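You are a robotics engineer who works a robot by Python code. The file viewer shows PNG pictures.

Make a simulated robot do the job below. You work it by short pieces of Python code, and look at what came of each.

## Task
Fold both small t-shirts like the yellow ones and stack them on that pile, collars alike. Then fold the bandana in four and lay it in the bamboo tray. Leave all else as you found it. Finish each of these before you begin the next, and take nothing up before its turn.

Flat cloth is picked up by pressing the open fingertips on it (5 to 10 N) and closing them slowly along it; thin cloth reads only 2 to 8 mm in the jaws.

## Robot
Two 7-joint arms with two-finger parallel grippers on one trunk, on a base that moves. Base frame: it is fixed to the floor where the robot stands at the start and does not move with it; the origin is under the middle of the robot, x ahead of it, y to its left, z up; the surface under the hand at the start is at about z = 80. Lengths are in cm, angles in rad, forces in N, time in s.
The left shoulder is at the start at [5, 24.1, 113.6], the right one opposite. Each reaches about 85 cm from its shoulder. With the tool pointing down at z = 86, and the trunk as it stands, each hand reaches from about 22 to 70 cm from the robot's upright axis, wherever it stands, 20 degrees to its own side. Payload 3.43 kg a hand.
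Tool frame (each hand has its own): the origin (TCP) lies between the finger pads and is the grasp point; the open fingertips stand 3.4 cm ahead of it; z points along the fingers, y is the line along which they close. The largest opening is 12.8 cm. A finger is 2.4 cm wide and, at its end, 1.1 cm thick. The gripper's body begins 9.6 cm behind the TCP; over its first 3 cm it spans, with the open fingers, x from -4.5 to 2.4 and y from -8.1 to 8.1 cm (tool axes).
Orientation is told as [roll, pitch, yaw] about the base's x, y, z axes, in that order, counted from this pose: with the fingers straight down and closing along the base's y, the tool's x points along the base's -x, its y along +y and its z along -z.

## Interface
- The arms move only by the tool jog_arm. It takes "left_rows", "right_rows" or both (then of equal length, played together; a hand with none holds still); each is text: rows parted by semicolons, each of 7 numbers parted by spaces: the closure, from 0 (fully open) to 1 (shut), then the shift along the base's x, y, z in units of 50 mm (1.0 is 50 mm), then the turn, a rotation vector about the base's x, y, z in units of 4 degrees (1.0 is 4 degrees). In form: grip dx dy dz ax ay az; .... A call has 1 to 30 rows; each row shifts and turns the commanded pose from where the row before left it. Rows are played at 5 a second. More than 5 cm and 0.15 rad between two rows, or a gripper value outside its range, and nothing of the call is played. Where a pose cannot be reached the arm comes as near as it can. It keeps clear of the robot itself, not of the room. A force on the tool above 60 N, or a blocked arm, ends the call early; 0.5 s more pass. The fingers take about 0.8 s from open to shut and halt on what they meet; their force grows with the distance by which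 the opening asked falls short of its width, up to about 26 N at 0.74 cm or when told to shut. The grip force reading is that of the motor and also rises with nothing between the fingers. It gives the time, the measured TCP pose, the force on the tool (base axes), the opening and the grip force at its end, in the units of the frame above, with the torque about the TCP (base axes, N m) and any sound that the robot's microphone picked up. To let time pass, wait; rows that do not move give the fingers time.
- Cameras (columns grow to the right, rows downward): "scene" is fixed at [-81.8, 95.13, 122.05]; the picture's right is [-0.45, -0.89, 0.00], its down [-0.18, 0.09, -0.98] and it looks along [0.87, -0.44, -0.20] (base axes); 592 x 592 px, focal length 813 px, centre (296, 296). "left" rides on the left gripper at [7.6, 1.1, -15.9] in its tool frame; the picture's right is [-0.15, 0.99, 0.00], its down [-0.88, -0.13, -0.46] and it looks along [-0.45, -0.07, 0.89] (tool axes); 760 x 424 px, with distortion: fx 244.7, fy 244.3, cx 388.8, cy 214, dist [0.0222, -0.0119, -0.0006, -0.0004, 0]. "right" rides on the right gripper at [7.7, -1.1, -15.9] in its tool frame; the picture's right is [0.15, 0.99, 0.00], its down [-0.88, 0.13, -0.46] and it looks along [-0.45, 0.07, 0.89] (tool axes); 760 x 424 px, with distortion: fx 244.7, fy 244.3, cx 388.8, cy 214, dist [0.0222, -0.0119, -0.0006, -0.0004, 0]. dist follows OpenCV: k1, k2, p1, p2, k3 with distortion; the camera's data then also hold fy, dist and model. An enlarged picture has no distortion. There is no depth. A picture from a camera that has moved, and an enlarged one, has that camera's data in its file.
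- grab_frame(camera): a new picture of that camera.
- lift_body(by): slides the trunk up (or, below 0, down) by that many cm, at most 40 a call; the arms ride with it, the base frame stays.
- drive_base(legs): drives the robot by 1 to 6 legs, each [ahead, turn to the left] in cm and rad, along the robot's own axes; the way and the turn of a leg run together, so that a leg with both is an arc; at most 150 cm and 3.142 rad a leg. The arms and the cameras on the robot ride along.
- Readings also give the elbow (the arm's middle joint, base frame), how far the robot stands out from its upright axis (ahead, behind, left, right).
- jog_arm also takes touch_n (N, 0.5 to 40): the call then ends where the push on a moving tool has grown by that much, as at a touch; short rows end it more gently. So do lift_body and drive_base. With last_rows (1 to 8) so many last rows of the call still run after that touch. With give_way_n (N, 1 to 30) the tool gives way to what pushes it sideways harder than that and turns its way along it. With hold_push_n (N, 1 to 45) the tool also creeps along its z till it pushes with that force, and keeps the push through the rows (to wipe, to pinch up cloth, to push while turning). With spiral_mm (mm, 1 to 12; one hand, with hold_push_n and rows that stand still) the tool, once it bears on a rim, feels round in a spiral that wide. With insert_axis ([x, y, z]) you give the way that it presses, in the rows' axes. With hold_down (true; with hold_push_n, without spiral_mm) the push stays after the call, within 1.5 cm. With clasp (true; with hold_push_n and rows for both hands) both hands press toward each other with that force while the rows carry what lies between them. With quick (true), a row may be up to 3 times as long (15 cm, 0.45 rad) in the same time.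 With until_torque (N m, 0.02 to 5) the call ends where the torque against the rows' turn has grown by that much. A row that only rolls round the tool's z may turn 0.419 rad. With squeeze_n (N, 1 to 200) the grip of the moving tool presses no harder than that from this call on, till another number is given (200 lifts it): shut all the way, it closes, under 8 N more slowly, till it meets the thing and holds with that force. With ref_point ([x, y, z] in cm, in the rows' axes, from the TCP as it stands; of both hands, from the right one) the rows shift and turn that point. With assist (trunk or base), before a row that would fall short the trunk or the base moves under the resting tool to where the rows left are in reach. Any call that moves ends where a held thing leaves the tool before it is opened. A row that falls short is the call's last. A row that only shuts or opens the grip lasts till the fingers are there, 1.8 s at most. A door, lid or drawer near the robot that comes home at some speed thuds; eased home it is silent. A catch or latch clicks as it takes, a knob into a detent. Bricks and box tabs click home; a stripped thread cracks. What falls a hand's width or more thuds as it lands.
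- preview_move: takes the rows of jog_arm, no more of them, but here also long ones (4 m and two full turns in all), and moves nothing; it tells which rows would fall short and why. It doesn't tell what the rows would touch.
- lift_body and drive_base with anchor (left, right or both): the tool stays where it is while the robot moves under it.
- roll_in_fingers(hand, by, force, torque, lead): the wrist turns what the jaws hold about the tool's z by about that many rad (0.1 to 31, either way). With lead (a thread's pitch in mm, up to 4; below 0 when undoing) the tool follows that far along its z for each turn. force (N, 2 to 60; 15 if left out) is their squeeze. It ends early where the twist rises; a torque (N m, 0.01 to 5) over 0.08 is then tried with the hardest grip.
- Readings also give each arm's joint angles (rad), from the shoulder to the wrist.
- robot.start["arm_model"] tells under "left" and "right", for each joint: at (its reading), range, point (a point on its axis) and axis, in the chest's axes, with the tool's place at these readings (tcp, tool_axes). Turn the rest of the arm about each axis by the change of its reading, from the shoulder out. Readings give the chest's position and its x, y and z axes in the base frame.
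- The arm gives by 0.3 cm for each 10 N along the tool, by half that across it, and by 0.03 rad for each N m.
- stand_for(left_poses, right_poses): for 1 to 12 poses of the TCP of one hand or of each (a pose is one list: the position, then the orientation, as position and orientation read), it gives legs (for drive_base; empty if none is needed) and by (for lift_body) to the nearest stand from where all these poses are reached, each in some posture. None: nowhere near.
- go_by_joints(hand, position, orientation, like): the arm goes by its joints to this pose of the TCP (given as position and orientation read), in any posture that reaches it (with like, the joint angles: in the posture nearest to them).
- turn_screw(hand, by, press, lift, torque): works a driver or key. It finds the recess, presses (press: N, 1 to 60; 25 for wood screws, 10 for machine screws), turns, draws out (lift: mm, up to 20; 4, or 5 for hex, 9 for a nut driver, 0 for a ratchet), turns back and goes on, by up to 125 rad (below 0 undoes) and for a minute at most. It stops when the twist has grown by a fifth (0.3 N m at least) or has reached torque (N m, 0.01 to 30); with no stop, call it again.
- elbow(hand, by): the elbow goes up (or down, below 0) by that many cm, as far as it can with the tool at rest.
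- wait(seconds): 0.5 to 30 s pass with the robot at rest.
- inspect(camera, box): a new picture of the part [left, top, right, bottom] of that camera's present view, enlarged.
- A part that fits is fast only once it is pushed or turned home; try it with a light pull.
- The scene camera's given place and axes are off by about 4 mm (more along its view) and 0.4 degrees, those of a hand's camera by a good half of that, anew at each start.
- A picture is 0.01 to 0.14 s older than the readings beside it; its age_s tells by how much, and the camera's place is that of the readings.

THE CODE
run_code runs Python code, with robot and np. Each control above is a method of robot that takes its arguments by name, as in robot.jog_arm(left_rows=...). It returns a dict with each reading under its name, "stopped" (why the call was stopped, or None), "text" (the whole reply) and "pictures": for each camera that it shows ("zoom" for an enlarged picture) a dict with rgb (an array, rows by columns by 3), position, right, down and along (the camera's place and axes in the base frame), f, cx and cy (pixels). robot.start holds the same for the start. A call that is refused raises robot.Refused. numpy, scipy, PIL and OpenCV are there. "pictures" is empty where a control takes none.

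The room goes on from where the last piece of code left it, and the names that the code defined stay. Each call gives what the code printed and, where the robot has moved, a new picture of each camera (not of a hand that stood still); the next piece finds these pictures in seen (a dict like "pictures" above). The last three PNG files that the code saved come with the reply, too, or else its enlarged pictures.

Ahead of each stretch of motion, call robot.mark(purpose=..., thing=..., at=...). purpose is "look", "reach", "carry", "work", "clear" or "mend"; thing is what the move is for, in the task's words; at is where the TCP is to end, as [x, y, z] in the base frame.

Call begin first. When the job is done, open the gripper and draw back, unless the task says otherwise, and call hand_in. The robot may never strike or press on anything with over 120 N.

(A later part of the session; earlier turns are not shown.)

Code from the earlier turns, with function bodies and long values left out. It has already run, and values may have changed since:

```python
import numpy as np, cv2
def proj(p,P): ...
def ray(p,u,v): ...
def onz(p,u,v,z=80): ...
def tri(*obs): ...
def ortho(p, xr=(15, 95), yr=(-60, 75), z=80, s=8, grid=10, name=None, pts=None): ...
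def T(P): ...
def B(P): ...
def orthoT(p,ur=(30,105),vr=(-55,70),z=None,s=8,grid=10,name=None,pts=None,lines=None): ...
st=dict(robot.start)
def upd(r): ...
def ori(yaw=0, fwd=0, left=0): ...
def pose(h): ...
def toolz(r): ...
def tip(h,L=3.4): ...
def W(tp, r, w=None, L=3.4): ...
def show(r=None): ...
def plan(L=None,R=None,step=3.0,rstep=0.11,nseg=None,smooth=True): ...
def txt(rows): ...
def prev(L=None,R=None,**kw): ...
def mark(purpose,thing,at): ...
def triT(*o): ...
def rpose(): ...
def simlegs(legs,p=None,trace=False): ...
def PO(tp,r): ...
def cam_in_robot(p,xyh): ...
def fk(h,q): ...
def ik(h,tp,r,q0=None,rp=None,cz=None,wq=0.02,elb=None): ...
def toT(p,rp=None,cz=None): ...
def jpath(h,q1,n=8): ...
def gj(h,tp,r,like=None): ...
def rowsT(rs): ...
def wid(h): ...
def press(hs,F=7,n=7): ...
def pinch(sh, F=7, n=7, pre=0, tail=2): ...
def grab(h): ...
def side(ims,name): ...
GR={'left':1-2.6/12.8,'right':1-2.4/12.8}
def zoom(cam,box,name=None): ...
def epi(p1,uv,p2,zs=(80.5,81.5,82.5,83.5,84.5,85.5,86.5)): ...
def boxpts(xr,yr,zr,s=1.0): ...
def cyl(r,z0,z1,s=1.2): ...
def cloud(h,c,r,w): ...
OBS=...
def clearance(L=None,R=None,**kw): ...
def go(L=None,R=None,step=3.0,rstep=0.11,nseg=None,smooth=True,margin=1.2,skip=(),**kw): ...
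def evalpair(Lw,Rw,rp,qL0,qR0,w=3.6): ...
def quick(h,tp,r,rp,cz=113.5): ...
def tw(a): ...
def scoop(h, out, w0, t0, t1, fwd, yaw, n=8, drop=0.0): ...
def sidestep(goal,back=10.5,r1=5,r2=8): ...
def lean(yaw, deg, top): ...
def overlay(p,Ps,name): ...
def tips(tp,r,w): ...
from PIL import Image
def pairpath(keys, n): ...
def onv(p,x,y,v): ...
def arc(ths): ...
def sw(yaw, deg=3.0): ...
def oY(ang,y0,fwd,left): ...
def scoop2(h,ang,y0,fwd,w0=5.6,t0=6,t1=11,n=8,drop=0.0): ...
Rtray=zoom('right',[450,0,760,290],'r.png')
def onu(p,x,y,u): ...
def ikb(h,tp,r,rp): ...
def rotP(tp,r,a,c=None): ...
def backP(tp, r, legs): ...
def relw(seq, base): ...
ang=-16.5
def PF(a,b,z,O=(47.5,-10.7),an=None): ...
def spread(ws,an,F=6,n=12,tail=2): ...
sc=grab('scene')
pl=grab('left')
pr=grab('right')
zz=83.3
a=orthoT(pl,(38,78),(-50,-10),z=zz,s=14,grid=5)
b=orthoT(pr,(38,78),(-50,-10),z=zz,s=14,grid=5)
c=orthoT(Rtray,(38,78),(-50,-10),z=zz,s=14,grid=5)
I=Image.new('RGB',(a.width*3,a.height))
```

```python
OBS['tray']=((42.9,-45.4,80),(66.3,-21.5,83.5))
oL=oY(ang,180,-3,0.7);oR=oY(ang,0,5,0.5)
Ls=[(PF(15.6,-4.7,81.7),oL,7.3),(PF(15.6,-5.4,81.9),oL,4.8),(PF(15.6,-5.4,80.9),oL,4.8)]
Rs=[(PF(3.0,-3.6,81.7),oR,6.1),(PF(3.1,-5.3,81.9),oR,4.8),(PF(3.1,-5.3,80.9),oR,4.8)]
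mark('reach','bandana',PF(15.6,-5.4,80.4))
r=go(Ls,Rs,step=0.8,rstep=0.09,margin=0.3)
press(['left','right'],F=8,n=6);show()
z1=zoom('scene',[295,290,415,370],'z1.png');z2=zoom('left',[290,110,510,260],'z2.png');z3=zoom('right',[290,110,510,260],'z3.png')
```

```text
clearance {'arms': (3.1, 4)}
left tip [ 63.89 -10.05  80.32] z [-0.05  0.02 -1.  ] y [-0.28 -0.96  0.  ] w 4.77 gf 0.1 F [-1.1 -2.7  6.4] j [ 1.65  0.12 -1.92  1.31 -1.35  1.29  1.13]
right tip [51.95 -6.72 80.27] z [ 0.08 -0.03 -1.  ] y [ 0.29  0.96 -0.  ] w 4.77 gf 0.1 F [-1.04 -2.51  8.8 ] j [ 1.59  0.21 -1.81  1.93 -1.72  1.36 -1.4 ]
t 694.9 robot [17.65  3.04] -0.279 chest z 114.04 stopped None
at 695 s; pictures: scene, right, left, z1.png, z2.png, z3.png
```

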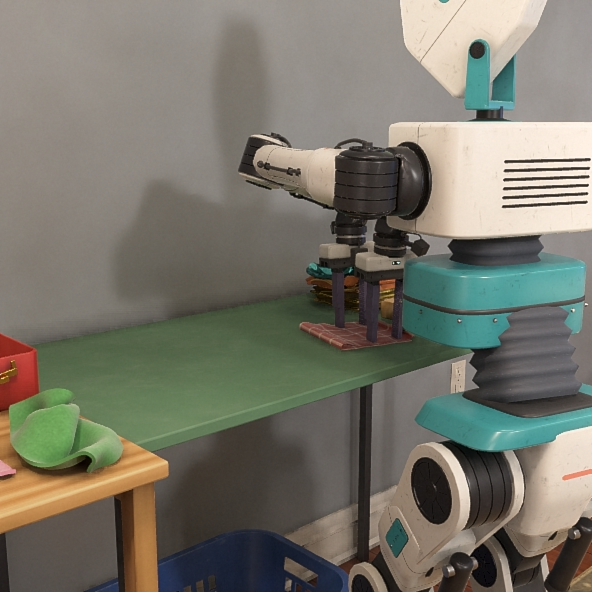

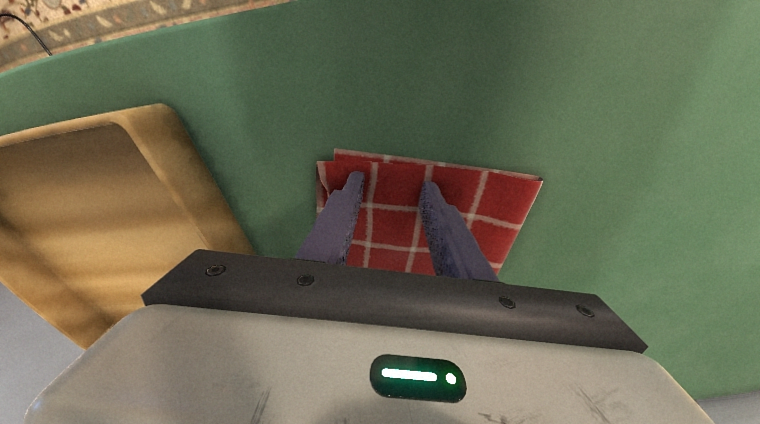

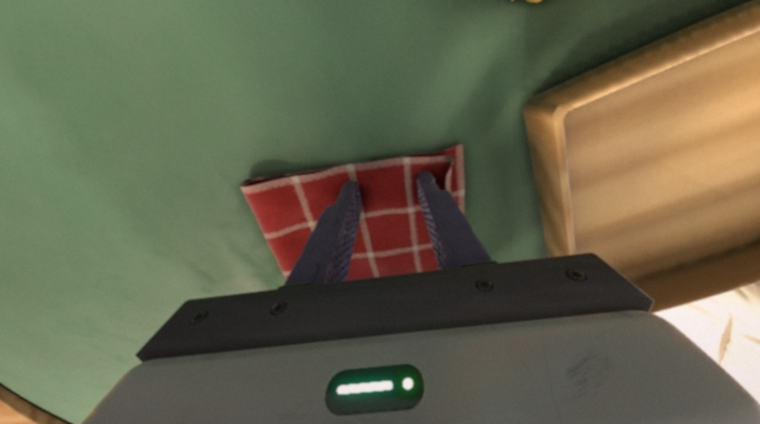

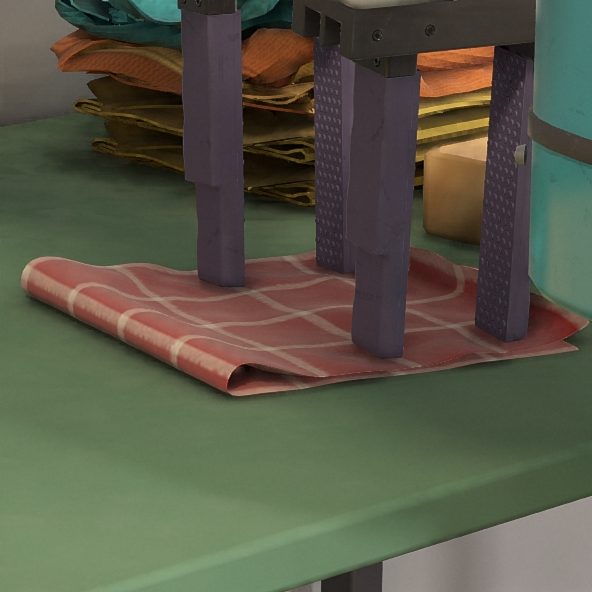

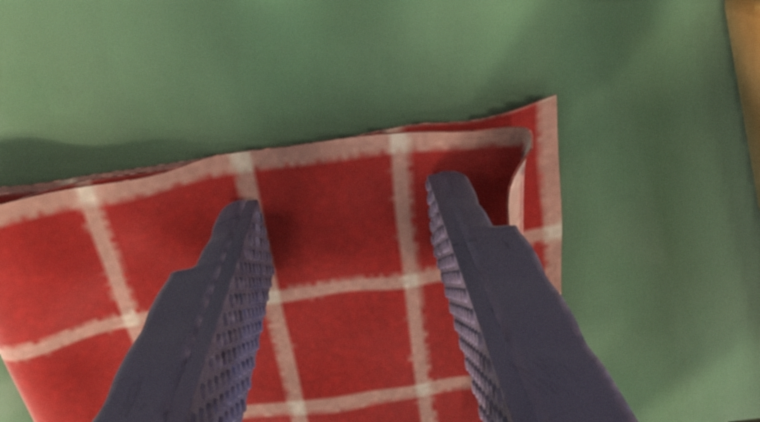

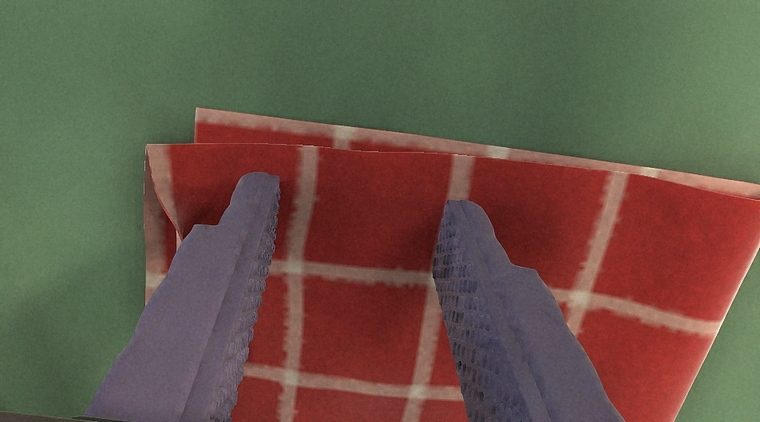

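```python
mark('work','bandana',PF(15.6,-5.4,80.4))
pinch({'left':(0,0),'right':(0,0)},F=8,n=9);show()
z1=zoom('scene',[305,290,415,370],'z1.png');z2=zoom('left',[310,120,470,230],'z2.png');z3=zoom('right',[315,120,475,230],'z3.png')
```

```text
left tip [ 63.86 -10.11  80.29] z [-0.05  0.02 -1.  ] y [-0.28 -0.96 -0.  ] w 0.27 gf 25.9 F [-2.68 -0.99 10.1 ] j [ 1.65  0.12 -1.92  1.31 -1.35  1.29  1.14]
right tip [52.08 -6.61 80.27] z [ 0.09 -0.02 -1.  ] y [0.28 0.96 0.  ] w 0.29 gf 25.8 F [ 2.18 -0.01  7.7 ] j [ 1.59  0.22 -1.81  1.93 -1.73  1.35 -1.39]
t 699.8 robot [17.65  3.04] -0.279 chest z 114.04 stopped None
at 700 s; pictures: scene, right, left, z1.png, z2.png, z3.png
```

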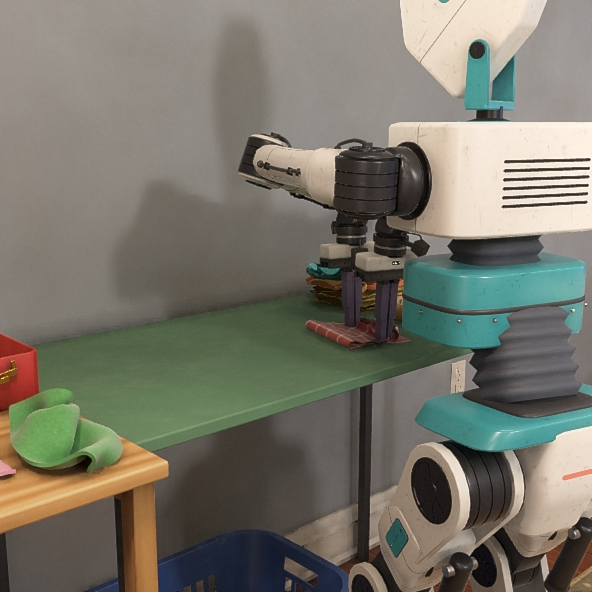

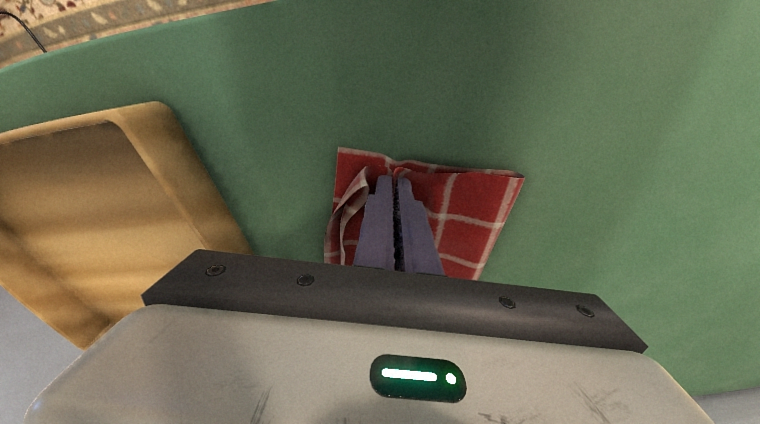

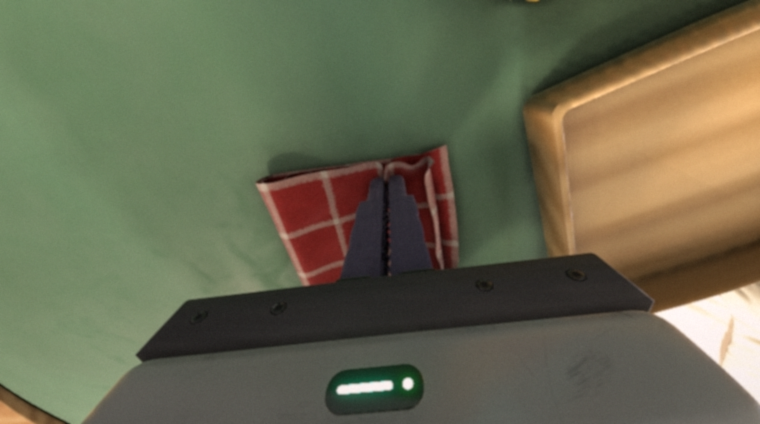

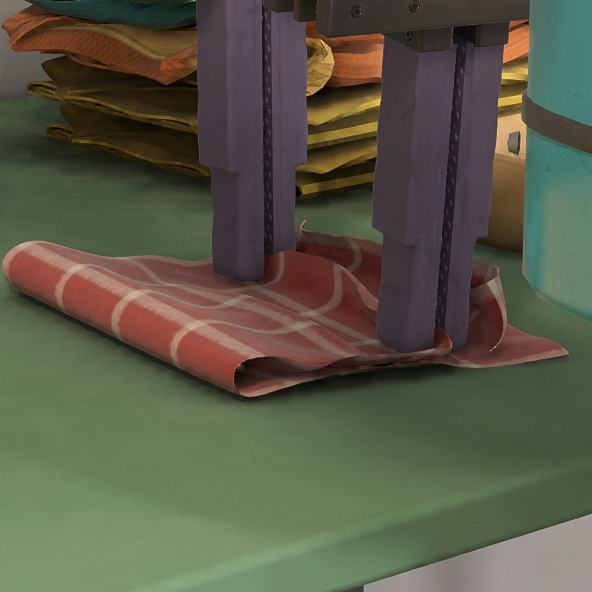

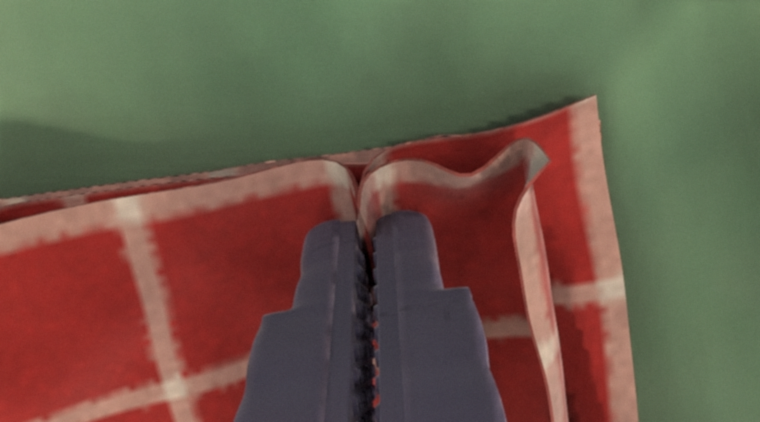

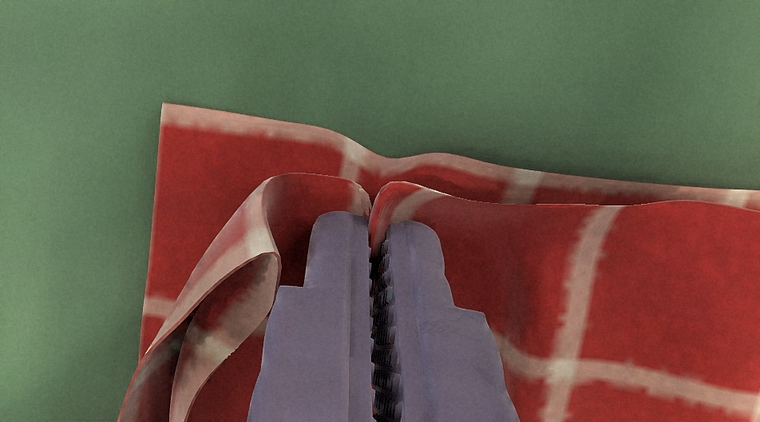

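```python
pl=grab('left');pr=grab('right')
def toPF(P):
    t=np.radians(ang);d=np.array(P[:2])-[47.5,-10.7]
    return np.round([d[0]*np.cos(t)+d[1]*np.sin(t),d[0]*np.sin(t)-d[1]*np.cos(t)],1)
print('far: bottom corner',toPF(T(onz(pl,446,145,80.4))),'crease',toPF(T(onz(pl,257,181,81))))
print('near: bottom corner',toPF(T(onz(z3,163,103,80.3))),'stripe1',toPF(T(onz(z3,352,145,80.3))),'stripe2',toPF(T(onz(z3,528,172,80.3))),'crease',toPF(T(onz(pr,523,175,81))))
print('tips',toPF(tip('left')),toPF(tip('right')))
z4=zoom('scene',[340,320,420,360],'z4.png');z5=zoom('right',[410,145,537,215],'z5.png');z6=zoom('left',[250,135,400,215],'z6.png')
```

```text
far: bottom corner [18.7 -0.3] crease [ 18.2 -15.3]
near: bottom corner [ 0.1 -0.8] stripe1 [ 0.4 -4.7] stripe2 [ 0.4 -8.4] crease [ -0.1 -15.3]
tips [15.5 -5.2] [ 3.2 -5.2]
at 700 s; pictures: z4.png, z5.png, z6.png
```

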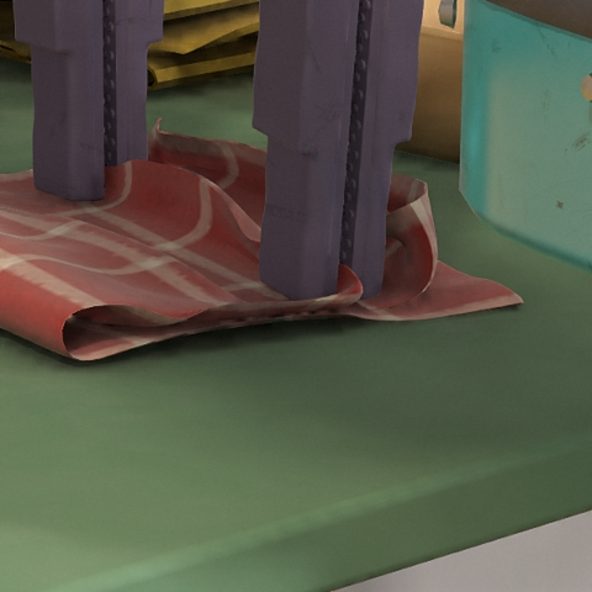

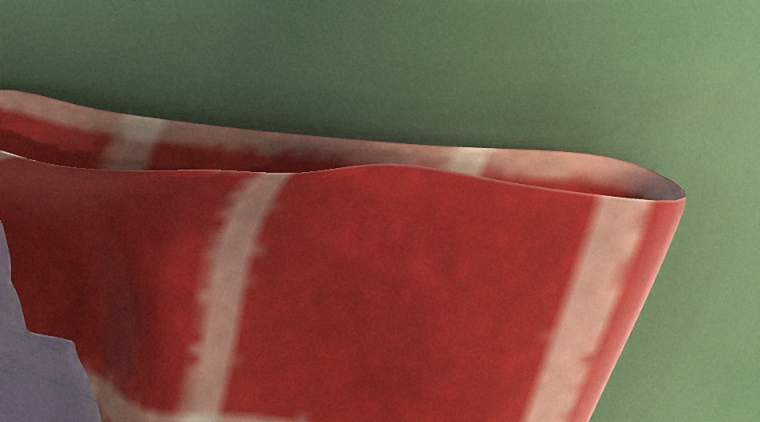

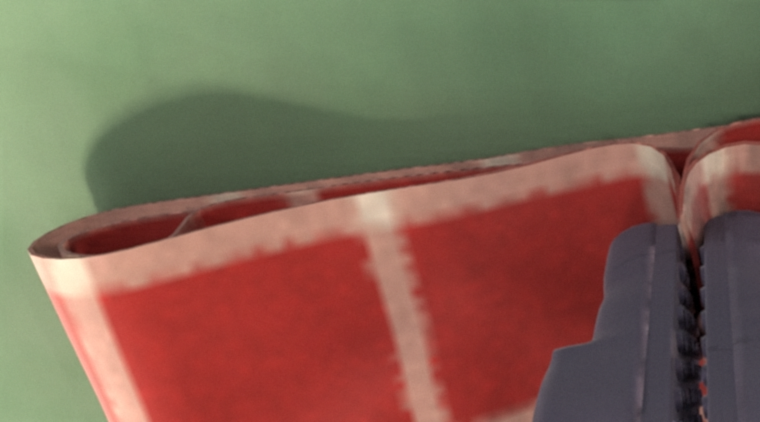

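```python
mark('mend','bandana',PF(15.6,-5.4,80.4))
n=9
rows={h:rowsT([(0.3+(5.0-0.3)*min(i+1,n)/n,0,0,0) for i in range(n+1)]) for h in ('left','right')}
r=upd(robot.jog_arm(left_rows=rows['left'],right_rows=rows['right'],hold_push_n=7))
GR['left']=GR['right']=1-5/12.8
show()
z1=zoom('scene',[295,290,415,370],'z1.png');z2=zoom('left',[230,110,510,260],'z2.png');z3=zoom('right',[290,110,570,260],'z3.png')
```

```text
left tip [ 63.87 -10.18  80.32] z [-0.05  0.01 -1.  ] y [-0.28 -0.96  0.  ] w 5.0 gf 0.1 F [-3.16 -2.62  7.8 ] j [ 1.65  0.12 -1.92  1.31 -1.35  1.29  1.13]
right tip [51.99 -6.71 80.27] z [ 0.08 -0.02 -1.  ] y [0.28 0.96 0.  ] w 4.96 gf 0.1 F [-0.08 -0.29  7.6 ] j [ 1.59  0.21 -1.81  1.93 -1.72  1.36 -1.4 ]
t 702.8 robot [17.65  3.04] -0.279 chest z 114.04 stopped None
at 703 s; pictures: scene, right, left, z1.png, z2.png, z3.png
```

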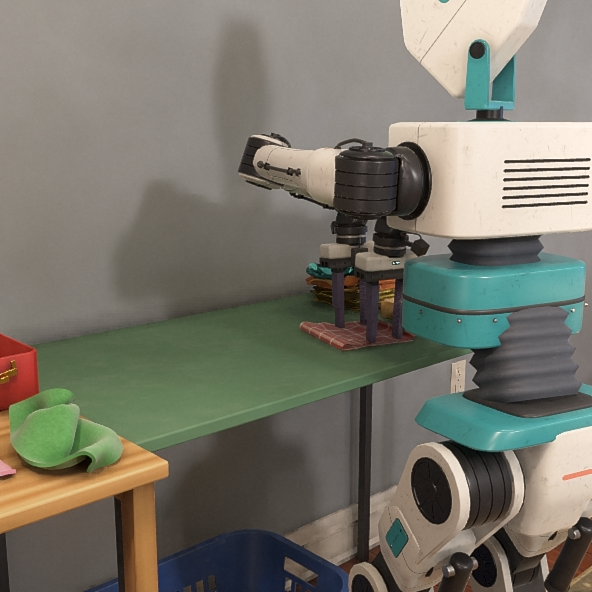

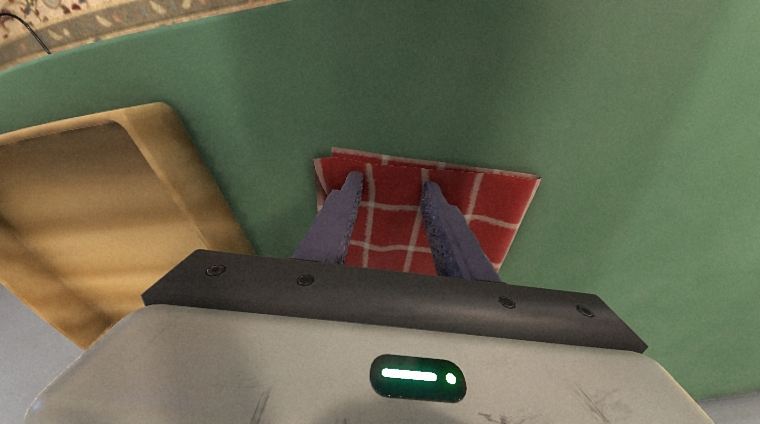

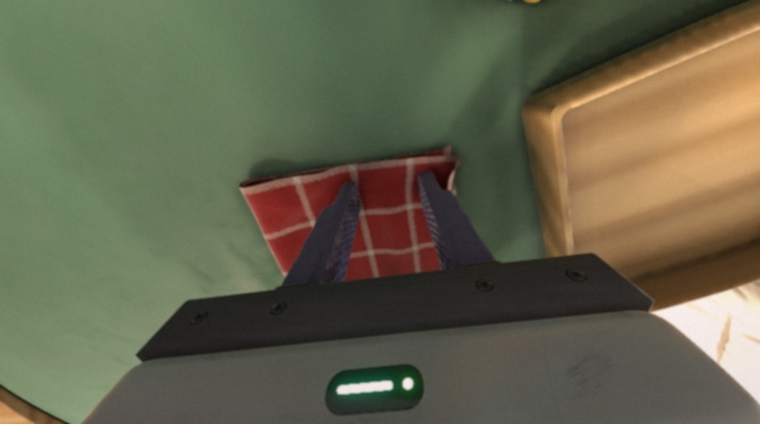

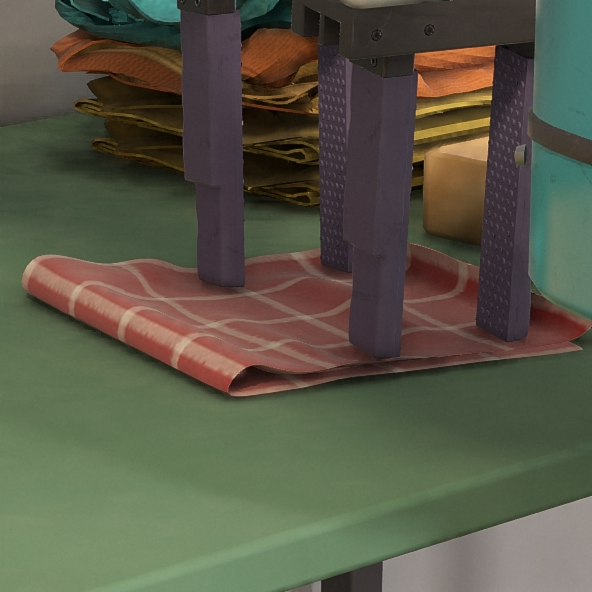

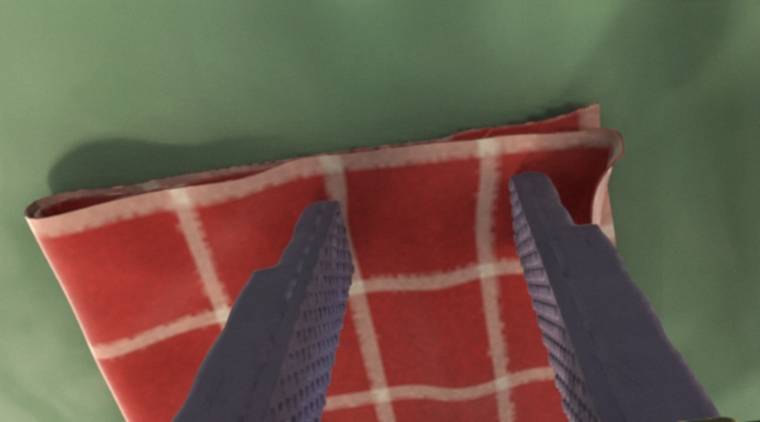

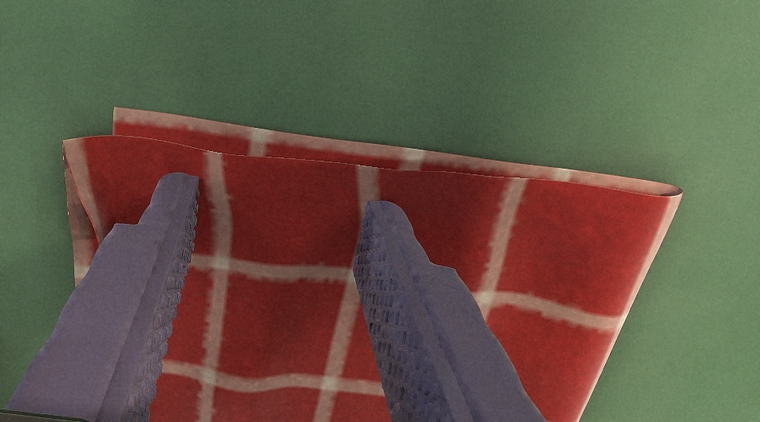

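```python
pl=seen['left'];pr=seen['right']
print('far crease',toPF(T(onz(z2,26,212,80.9))),'near crease',toPF(T(onz(z3,683,190,80.7))),triT((z1,229,385),(z3,683,190)),triT((z1,22,275),(z2,26,212)))
bc=-17.1
oL=oY(ang,180,-3,-1.6);oR=oY(ang,0,5,-0.9)
Ls=[(PF(15.6,-6.5,82.6),oL,4.8),(PF(15.6,-13.5,83.2),oL,4.0),(PF(15.6,bc+1.1,82.4),oL,3.8),(PF(15.6,bc+1.1,80.9),oL,3.8)]
Rs=[(PF(3.0,-6.5,82.6),oR,4.8),(PF(2.8,-13.5,83.2),oR,4.0),(PF(2.7,bc+1.1,82.4),oR,3.8),(PF(2.7,bc+1.1,80.9),oR,3.8)]
for o in (oL,oR):print(o.apply([0,1,0]).round(3))
print(prev(Ls,Rs,step=1.6)['text'][:200],clearance(Ls,Rs,step=1.6))
```

```text
far crease [ 18.  -16.8] near crease [ -0.1 -16.9] (array([52.02,  5.27, 81.  ]), [0.07, 0.07]) (array([69.57, -0.15, 81.35]), [0.1, 0.1])
[-0.28 -0.96  0.03]
[ 0.28  0.96 -0.02]
preview 10 rows: every row is in reach
every row is in reach {'arms': (2.7, 8)}
at 703 s; pictures: scene
```

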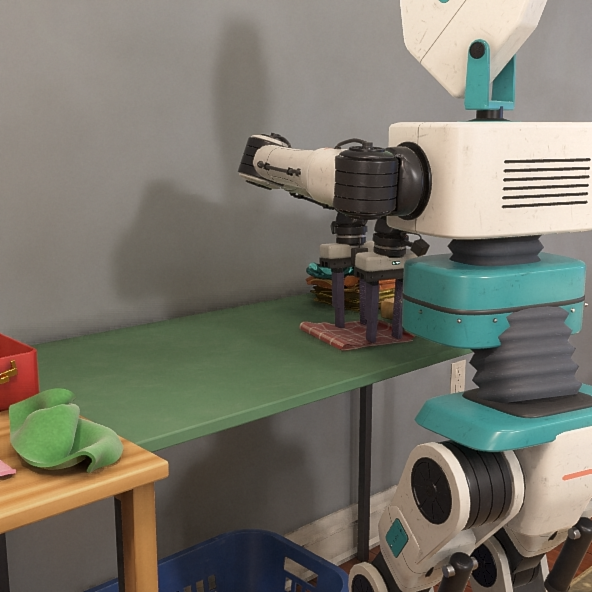

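```python
bc=-15.7
Ls=[(PF(15.6,-6.5,82.6),oL,4.8),(PF(15.6,-13.3,83.2),oL,4.0),(PF(15.6,bc,82.4),oL,3.8),(PF(15.6,bc,80.8),oL,3.8)]
Rs=[(PF(3.0,-6.5,82.6),oR,4.8),(PF(2.8,-13.3,83.2),oR,4.0),(PF(2.7,bc,82.4),oR,3.8),(PF(2.7,bc,80.8),oR,3.8)]
mark('reach','bandana',PF(15.6,bc,80.3))
r=go(Ls,Rs,step=1.6,margin=0.3)
press(['left','right'],F=8,n=6);show()
za=zoom('scene',[285,290,405,370],'za.png')
e=np.array(PF(0,1,0))-np.array(PF(0,0,0))
pinch({'left':tuple(1.7*e[:2]),'right':tuple(1.7*e[:2])},F=8,n=8);show()
z1=zoom('scene',[285,290,405,370],'z1.png');z2=zoom('left',[310,110,530,240],'z2.png');z3=zoom('right',[250,110,470,240],'z3.png')
```

```text
clearance {'arms': (2.8, 9)}
left tip [66.89  0.05 80.23] z [-0.06 -0.01 -1.  ] y [-0.28 -0.96  0.03] w 3.86 gf 0.2 F [-2.92 -1.44  9.  ] j [ 1.67  0.44 -1.94  1.53 -1.4   1.25  1.03]
right tip [54.57  3.6  80.18] z [ 0.08 -0.05 -1.  ] y [ 0.29  0.96 -0.02] w 3.97 gf 0.3 F [-1.32 -0.24  8.8 ] j [ 1.56 -0.14 -1.78  1.58 -1.67  1.4  -1.4 ]
t 706.6 robot [17.65  3.04] -0.279 chest z 114.04 stopped None
left tip [66.35 -1.51 80.4 ] z [-0.06 -0.01 -1.  ] y [-0.28 -0.96  0.02] w 0.73 gf 12.2 F [-2.7  1.1  7.6] j [ 1.67  0.39 -1.93  1.51 -1.39  1.27  1.05]
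right tip [54.28  2.   80.25] z [ 0.09 -0.04 -1.  ] y [ 0.29  0.96 -0.02] w 0.32 gf 25.7 F [3.32 2.47 8.6 ] j [ 1.57 -0.09 -1.78  1.64 -1.68  1.39 -1.38]
t 708.8 robot [17.65  3.04] -0.279 chest z 114.04 stopped None
at 709 s; pictures: scene, right, left, z1.png, z2.png, z3.png
```

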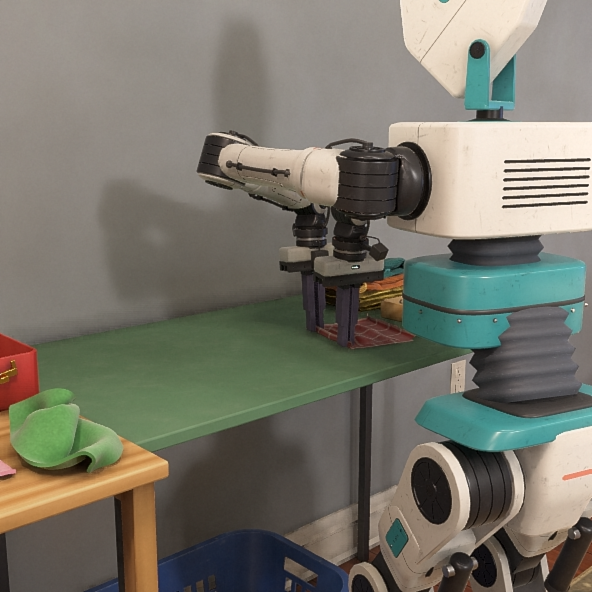

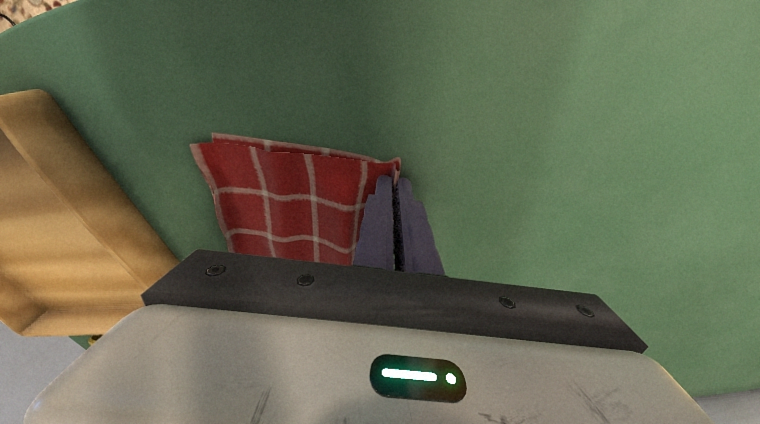

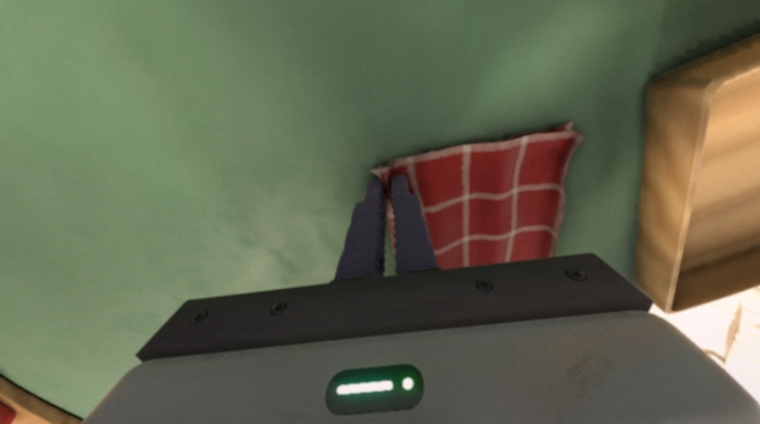

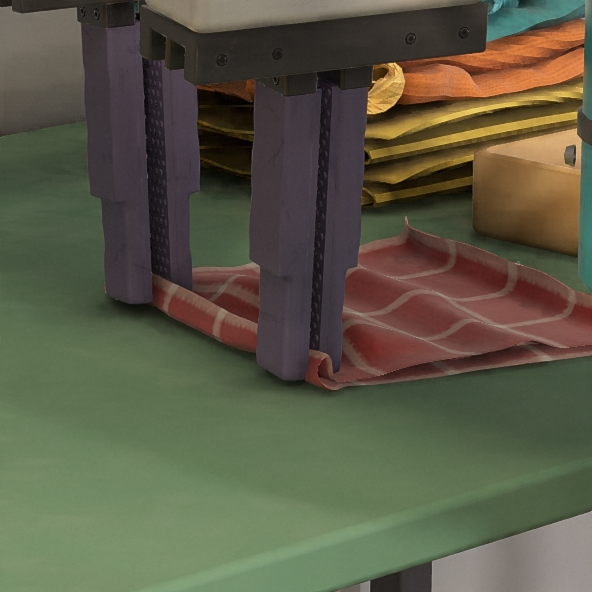

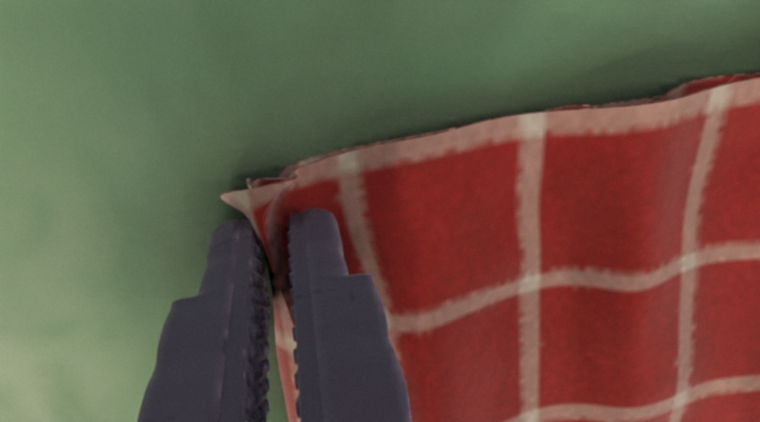

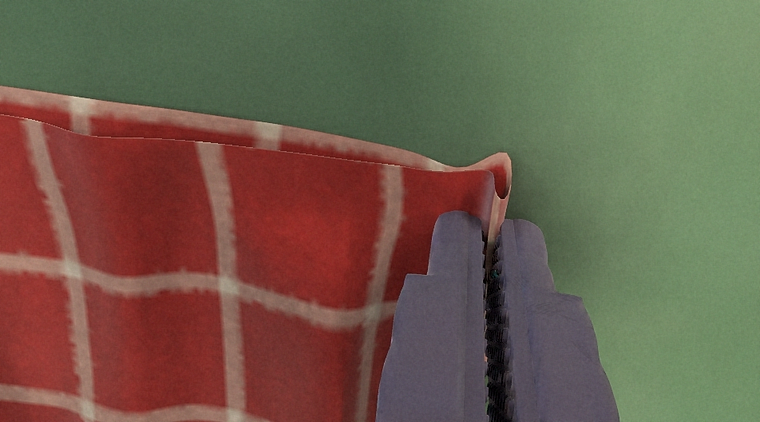

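```python
upd(robot.wait(seconds=0.6));show()
z2=zoom('left',[325,135,452,215],'z2.png');z1=zoom('scene',[290,300,389,360],'z1.png')
```

```text
left tip [66.34 -1.52 80.39] z [-0.06 -0.01 -1.  ] y [-0.28 -0.96  0.02] w 0.73 gf 12.5 F [-2.62  1.38  7.9 ] j [ 1.67  0.39 -1.93  1.51 -1.39  1.27  1.05]
right tip [54.28  2.   80.25] z [ 0.09 -0.04 -1.  ] y [ 0.29  0.96 -0.02] w 0.32 gf 26.5 F [3.1  2.43 8.6 ] j [ 1.57 -0.09 -1.78  1.64 -1.68  1.39 -1.38]
t 709.4 robot [17.65  3.04] -0.279 chest z 114.04 stopped None
at 709 s; pictures: scene, z2.png, z1.png
```

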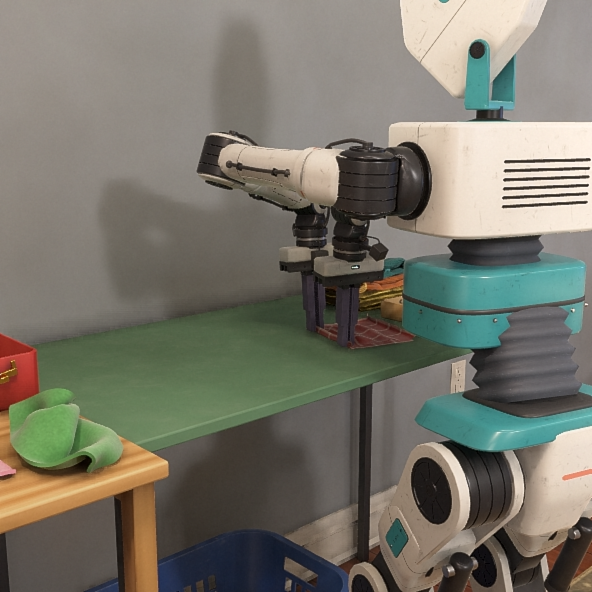

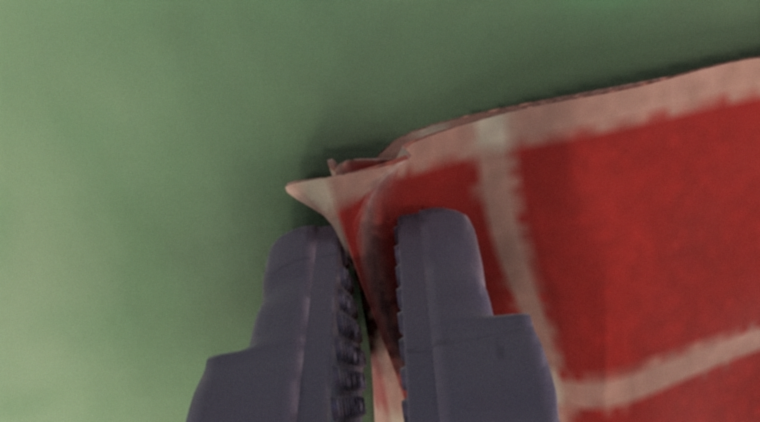

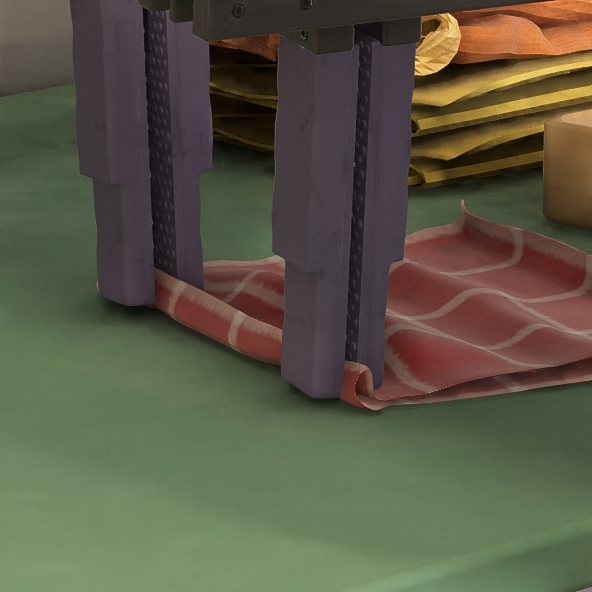

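```python
mark('work','bandana',(66.3,-1.5,80.8))
r=upd(robot.jog_arm(left_rows=rowsT([(0,0,0,0.12),(0,0,0,0.12),(0,0,0,0),(0,0,0,0),(0,0,0,0)]),right_rows=rowsT([(0,0,0,0.12),(0,0,0,0.12),(0,0,0,0),(0,0,0,0),(0,0,0,0)])));show()
print(r['text'][:900])
z2=zoom('left',[325,135,452,215],'z2.png');z1=zoom('scene',[290,300,389,360],'z1.png')
```

```text
left tip [66.35 -1.53 80.46] z [-0.06 -0.01 -1.  ] y [-0.28 -0.96  0.03] w 0.67 gf 10.5 F [-4.41 -0.49  4.5 ] j [ 1.67  0.39 -1.92  1.5  -1.39  1.27  1.05]
right tip [54.27  1.93 80.28] z [ 0.08 -0.04 -1.  ] y [ 0.29  0.96 -0.02] w 0.32 gf 25.8 F [2.88 1.66 1.4 ] j [ 1.57 -0.09 -1.78  1.65 -1.68  1.39 -1.38]
t 710.5 robot [17.64  3.03] -0.279 chest z 114.03 stopped None
clock: 710.5
left_position: [64.35, 17.12, 83.85]
left_orientation: [0.026, -0.059, 3.136]
left_ft_force: [-4.1, -1.7, 4.5]
left_mean force: [-3.17, -1.08, 4.39]
left_torque: [0.22, -0.18, 0.14]
left_width: 0.67
left_gripper_force: 10.5
left_joint angles: [1.669, 0.393, -1.923, 1.504, -1.386, 1.271, 1.051]
left_elbow: [50.4, 42.0, 116.2]
right_position: [51.26, 17.05, 83.66]
right_orientation: [-0.019, -0.094, -0.005]
right_ft_force: [2.3, 2.4, 1.4]
right_mean force: [2.38, 2.25, 1.61]
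right_torque: [-0.27, -0.08, -0.19]
right_width: 0.32
right_gripper_force: 25.8
right_joint angles: [1.567, -0.087, -1.785, 1.646, -1.681, 1.393, -1.381]
right_elbow: [52.0, -11.7, 113.5]
left joints allow a turn about the tool's z of: [4.014, -1.92]
right joints allow a turn about the tool's z of: [4.538, -1.571]
trunk travel left (down, up): [-31.1, 9.0]
robot x, y, heading: [16.1, 7.83, 0.004]
stands ou
at 711 s; pictures: scene, z2.png, z1.png
```

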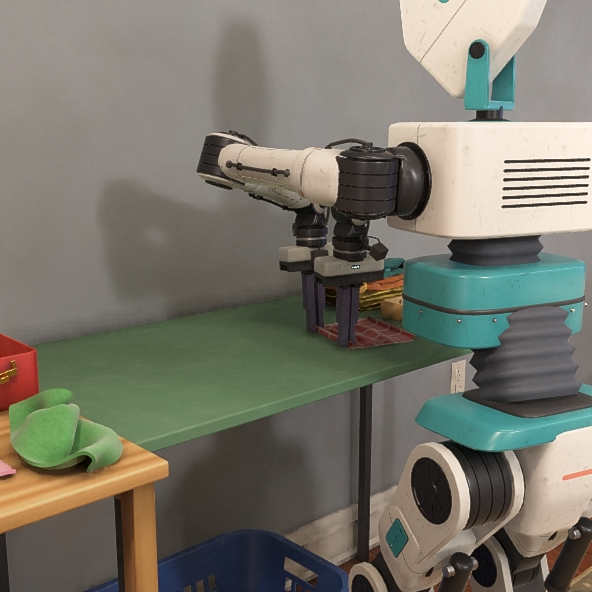

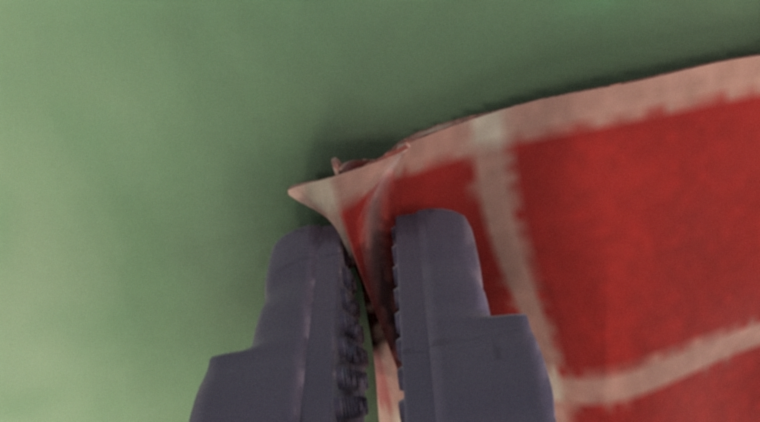

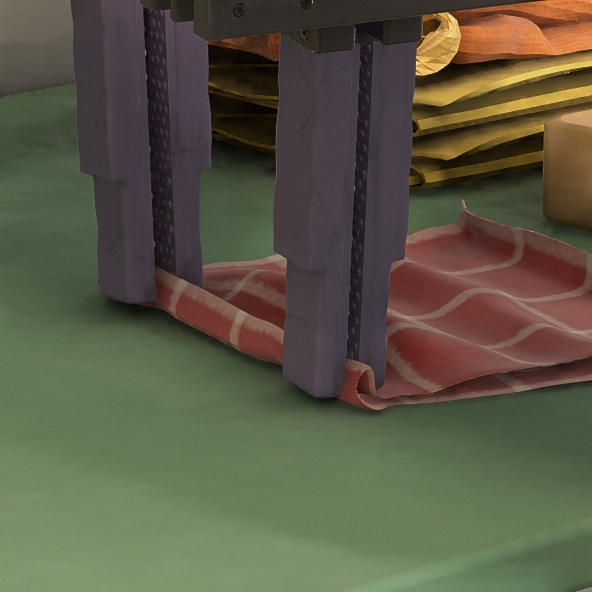

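```python
r=upd(robot.jog_arm(left_rows='1 0 0 0 0 0 0',squeeze_n=26));show()
print([l for l in r['text'].split('\n') if not l.startswith(('left_','right_'))])
```

```text
left tip [66.35 -1.53 80.47] z [-0.07 -0.01 -1.  ] y [-0.28 -0.96  0.03] w 0.67 gf 10.7 F [-4.19 -0.45  4.4 ] j [ 1.67  0.39 -1.92  1.5  -1.39  1.27  1.05]
right tip [54.27  1.93 80.27] z [ 0.08 -0.04 -1.  ] y [ 0.29  0.96 -0.02] w 0.32 gf 25.8 F [3.07 1.61 1.6 ] j [ 1.57 -0.09 -1.78  1.65 -1.68  1.39 -1.38]
t 710.8 robot [17.65  3.04] -0.279 chest z 114.03 stopped None
['clock: 710.8', "left joints allow a turn about the tool's z of: [4.014, -1.92]", 'trunk travel left (down, up): [-31.1, 9.0]', 'robot x, y, heading: [16.1, 7.84, 0.004]', 'stands out: [59.0, 28.0, 41.0, 30.0]', 'chest position: [16.17, 7.67, 114.03]', 'chest axes: [[1.0, 0.002, 0.0007], [-0.002, 1.0, 0.0], [-0.0007, 0.0, 1.0]]', 'stops so far: 1']
at 711 s; pictures: scene
```

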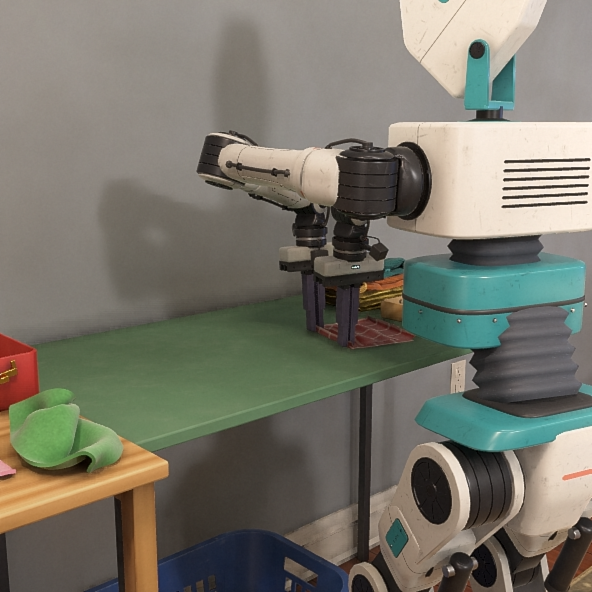

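```python
mark('mend','bandana',(66.35,-1.5,80.4))
r=upd(robot.jog_arm(left_rows='%.3f 0 0 0 0 0 0; 1 0 0 0 0 0 0; 1 0 0 0 0 0 0; 1 0 0 0 0 0 0'%(1-1.4/12.8),squeeze_n=200));GR['left']=1.0;show()
z2=zoom('left',[325,135,452,215],'z2.png');z1=zoom('scene',[290,300,389,360],'z1.png')
```

```text
left tip [66.26 -1.56 80.75] z [-0.06 -0.01 -1.  ] y [-0.28 -0.96  0.03] w 0.4 gf 25.1 F [-2.14 -3.44  2.  ] j [ 1.67  0.4  -1.92  1.51 -1.38  1.27  1.05]
right tip [54.21  1.93 80.26] z [ 0.08 -0.04 -1.  ] y [ 0.28  0.96 -0.02] w 0.32 gf 26.5 F [1.8  0.83 2.3 ] j [ 1.57 -0.09 -1.78  1.65 -1.68  1.4  -1.38]
t 714.1 robot [17.65  3.04] -0.279 chest z 114.03 stopped None
at 714 s; pictures: scene, z2.png, z1.png
```

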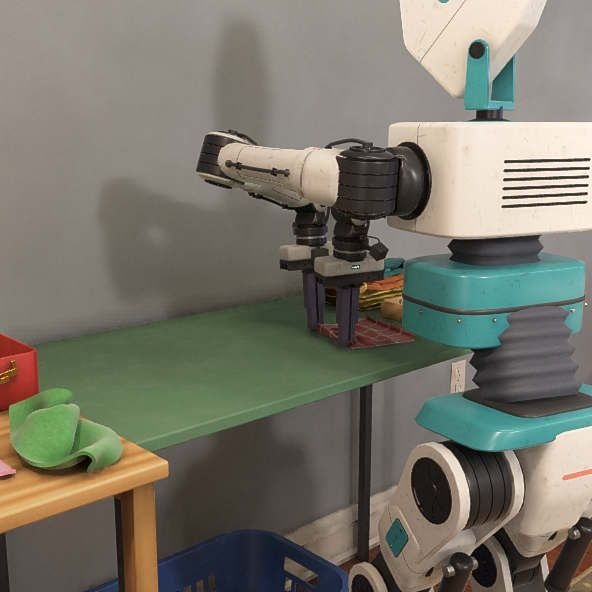

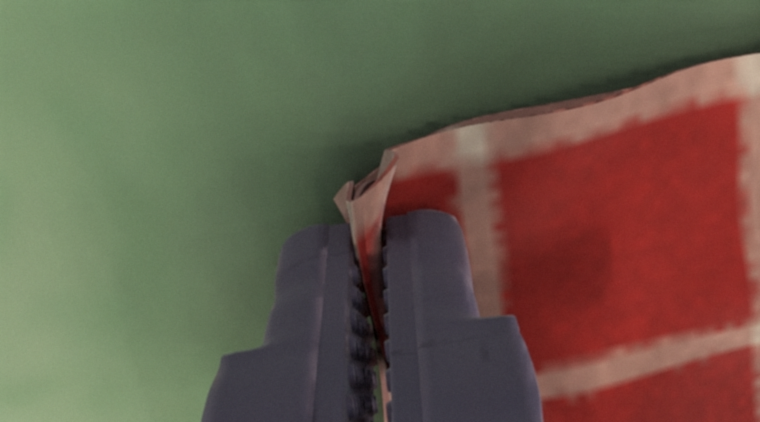

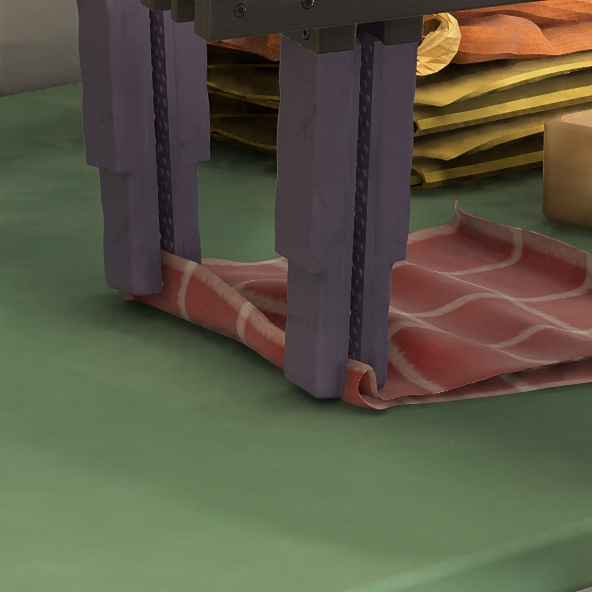

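```python
qL=np.array(st['left_joint angles']);qR=np.array(st['right_joint angles'])
def ikq(h,tp,r,rp):
    q,e,el=ik(h,tp,r,q0=(qL if h=='left' else qR),rp=rp);return q,e
def chk(rp,P):
    o=[]
    for v,z,l in P:
        a=ikq('left',(61.2,v,z),ori(180,-2,l),rp);b=ikq('right',(48.4,v,z),ori(0,6,l),rp)
        o.append('%.1f/%.2f/%.2f|%.1f/%.2f/%.2f'%(a[1],a[0][1],a[0][3],b[1],b[0][1],b[0][6]))
    return '   '.join(o)
print('now',chk(rpose(),[(-12,98,0),(-15,98,-5),(-17,98,-10)]))
for legs in ([[0,-0.47],[4,0]],[[0,-0.55],[4,0]],[[0,-0.62],[4.5,0]],[[0,-0.55],[6,0]],[[5,-0.55]]):
    rp=simlegs(legs);print(legs,rp.round(2));print('   ',chk(rp,[(-15,98,-5),(-17,98,0),(-40,82,0),(-40,82,10)]))
```

```text
now 0.0/0.09/1.32|0.0/0.48/-1.75   0.0/0.07/1.29|0.0/0.50/-1.77   0.0/0.08/1.31|0.0/0.50/-1.78
[[0, -0.47], [4, 0]] [20.58  0.32 -0.75]
    0.0/0.81/2.00|0.0/-0.02/-2.01   0.0/0.66/1.86|0.0/0.09/-2.09   0.0/-0.13/0.68|0.0/0.56/-2.71   1.4/-0.38/0.18|0.0/0.61/-2.90
[[0, -0.55], [4, 0]] [20.35  0.09 -0.83]
    0.0/0.94/2.08|0.0/-0.11/-2.07   0.0/0.79/1.94|0.0/0.00/-2.15   0.0/0.04/0.89|0.0/0.43/-2.76   0.1/-0.33/0.13|0.0/0.47/-2.95
[[0, -0.62], [4.5, 0]] [20.45 -0.48 -0.9 ]
    0.0/1.07/2.16|0.0/-0.18/-2.12   0.0/0.92/2.03|0.0/-0.08/-2.19   0.0/0.19/1.07|0.0/0.33/-2.80   0.0/-0.02/0.67|0.0/0.37/-2.98
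[[0, -0.55], [6, 0]] [21.7  -1.38 -0.83]
    0.0/0.97/2.15|0.0/-0.13/-2.01   0.0/0.82/2.02|0.0/-0.01/-2.09   0.0/0.10/1.04|0.0/0.45/-2.70   0.0/-0.13/0.61|0.0/0.51/-2.89
[[5, -0.55]] [21.85  0.44 -0.83]
    0.0/0.91/2.10|0.0/-0.07/-2.04   0.0/0.76/1.96|0.0/0.04/-2.13   0.0/0.02/0.90|0.0/0.48/-2.76   0.0/-0.32/0.23|0.0/0.52/-2.95
at 714 s; pictures: none, as the robot has not moved
```

```python
def pairW(keys,sp=12.4):
    Ls,Rs=[],[]
    for cu,cv,z,an,l in keys:
        d=np.array([np.cos(np.radians(an)),np.sin(np.radians(an))])*sp/2
        Ls.append(((cu+d[0],cv+d[1],z+0.2),oY(an,180,-2.5,l)));Rs.append(((cu-d[0],cv-d[1],z),oY(an,0,5.5,l)))
    return Ls,Rs
Ls,Rs=pairW([(59.9,-1.2,84.5,-16,-1),(58.7,-5,91,-14,0),(56.8,-10.5,96.3,-8,0),(54.8,-16,98.6,0,0)])
mark('carry','bandana',(61,-16,98.8))
r=go(Ls,Rs,step=1.8,margin=0.3);show()
z1=zoom('scene',[310,210,430,350],'z1.png');z2=zoom('left',[300,90,480,220],'z2.png');z3=zoom('right',[300,90,480,220],'z3.png')
```

```text
clearance {'arms': (2.7, 2)}
left tip [ 61.16 -15.93  98.27] z [-0.04  0.01 -1.  ] y [-0.01 -1.   -0.01] w 0.38 gf 26.2 F [-1.96 -2.45 -0.3 ] j [ 1.93 -0.04 -1.73  1.13 -1.14  1.58  1.43]
right tip [ 48.47 -16.    98.4 ] z [ 0.1 -0.  -1. ] y [ 0.  1. -0.] w 0.32 gf 26.4 F [ 0.82 -0.03 -1.2 ] j [ 1.82  0.6  -1.42  2.15 -1.33  1.67 -1.84]
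t 718.0 robot [17.64  3.03] -0.279 chest z 114.03 stopped None
at 719 s; pictures: scene, right, left, z1.png, z2.png, z3.png
```

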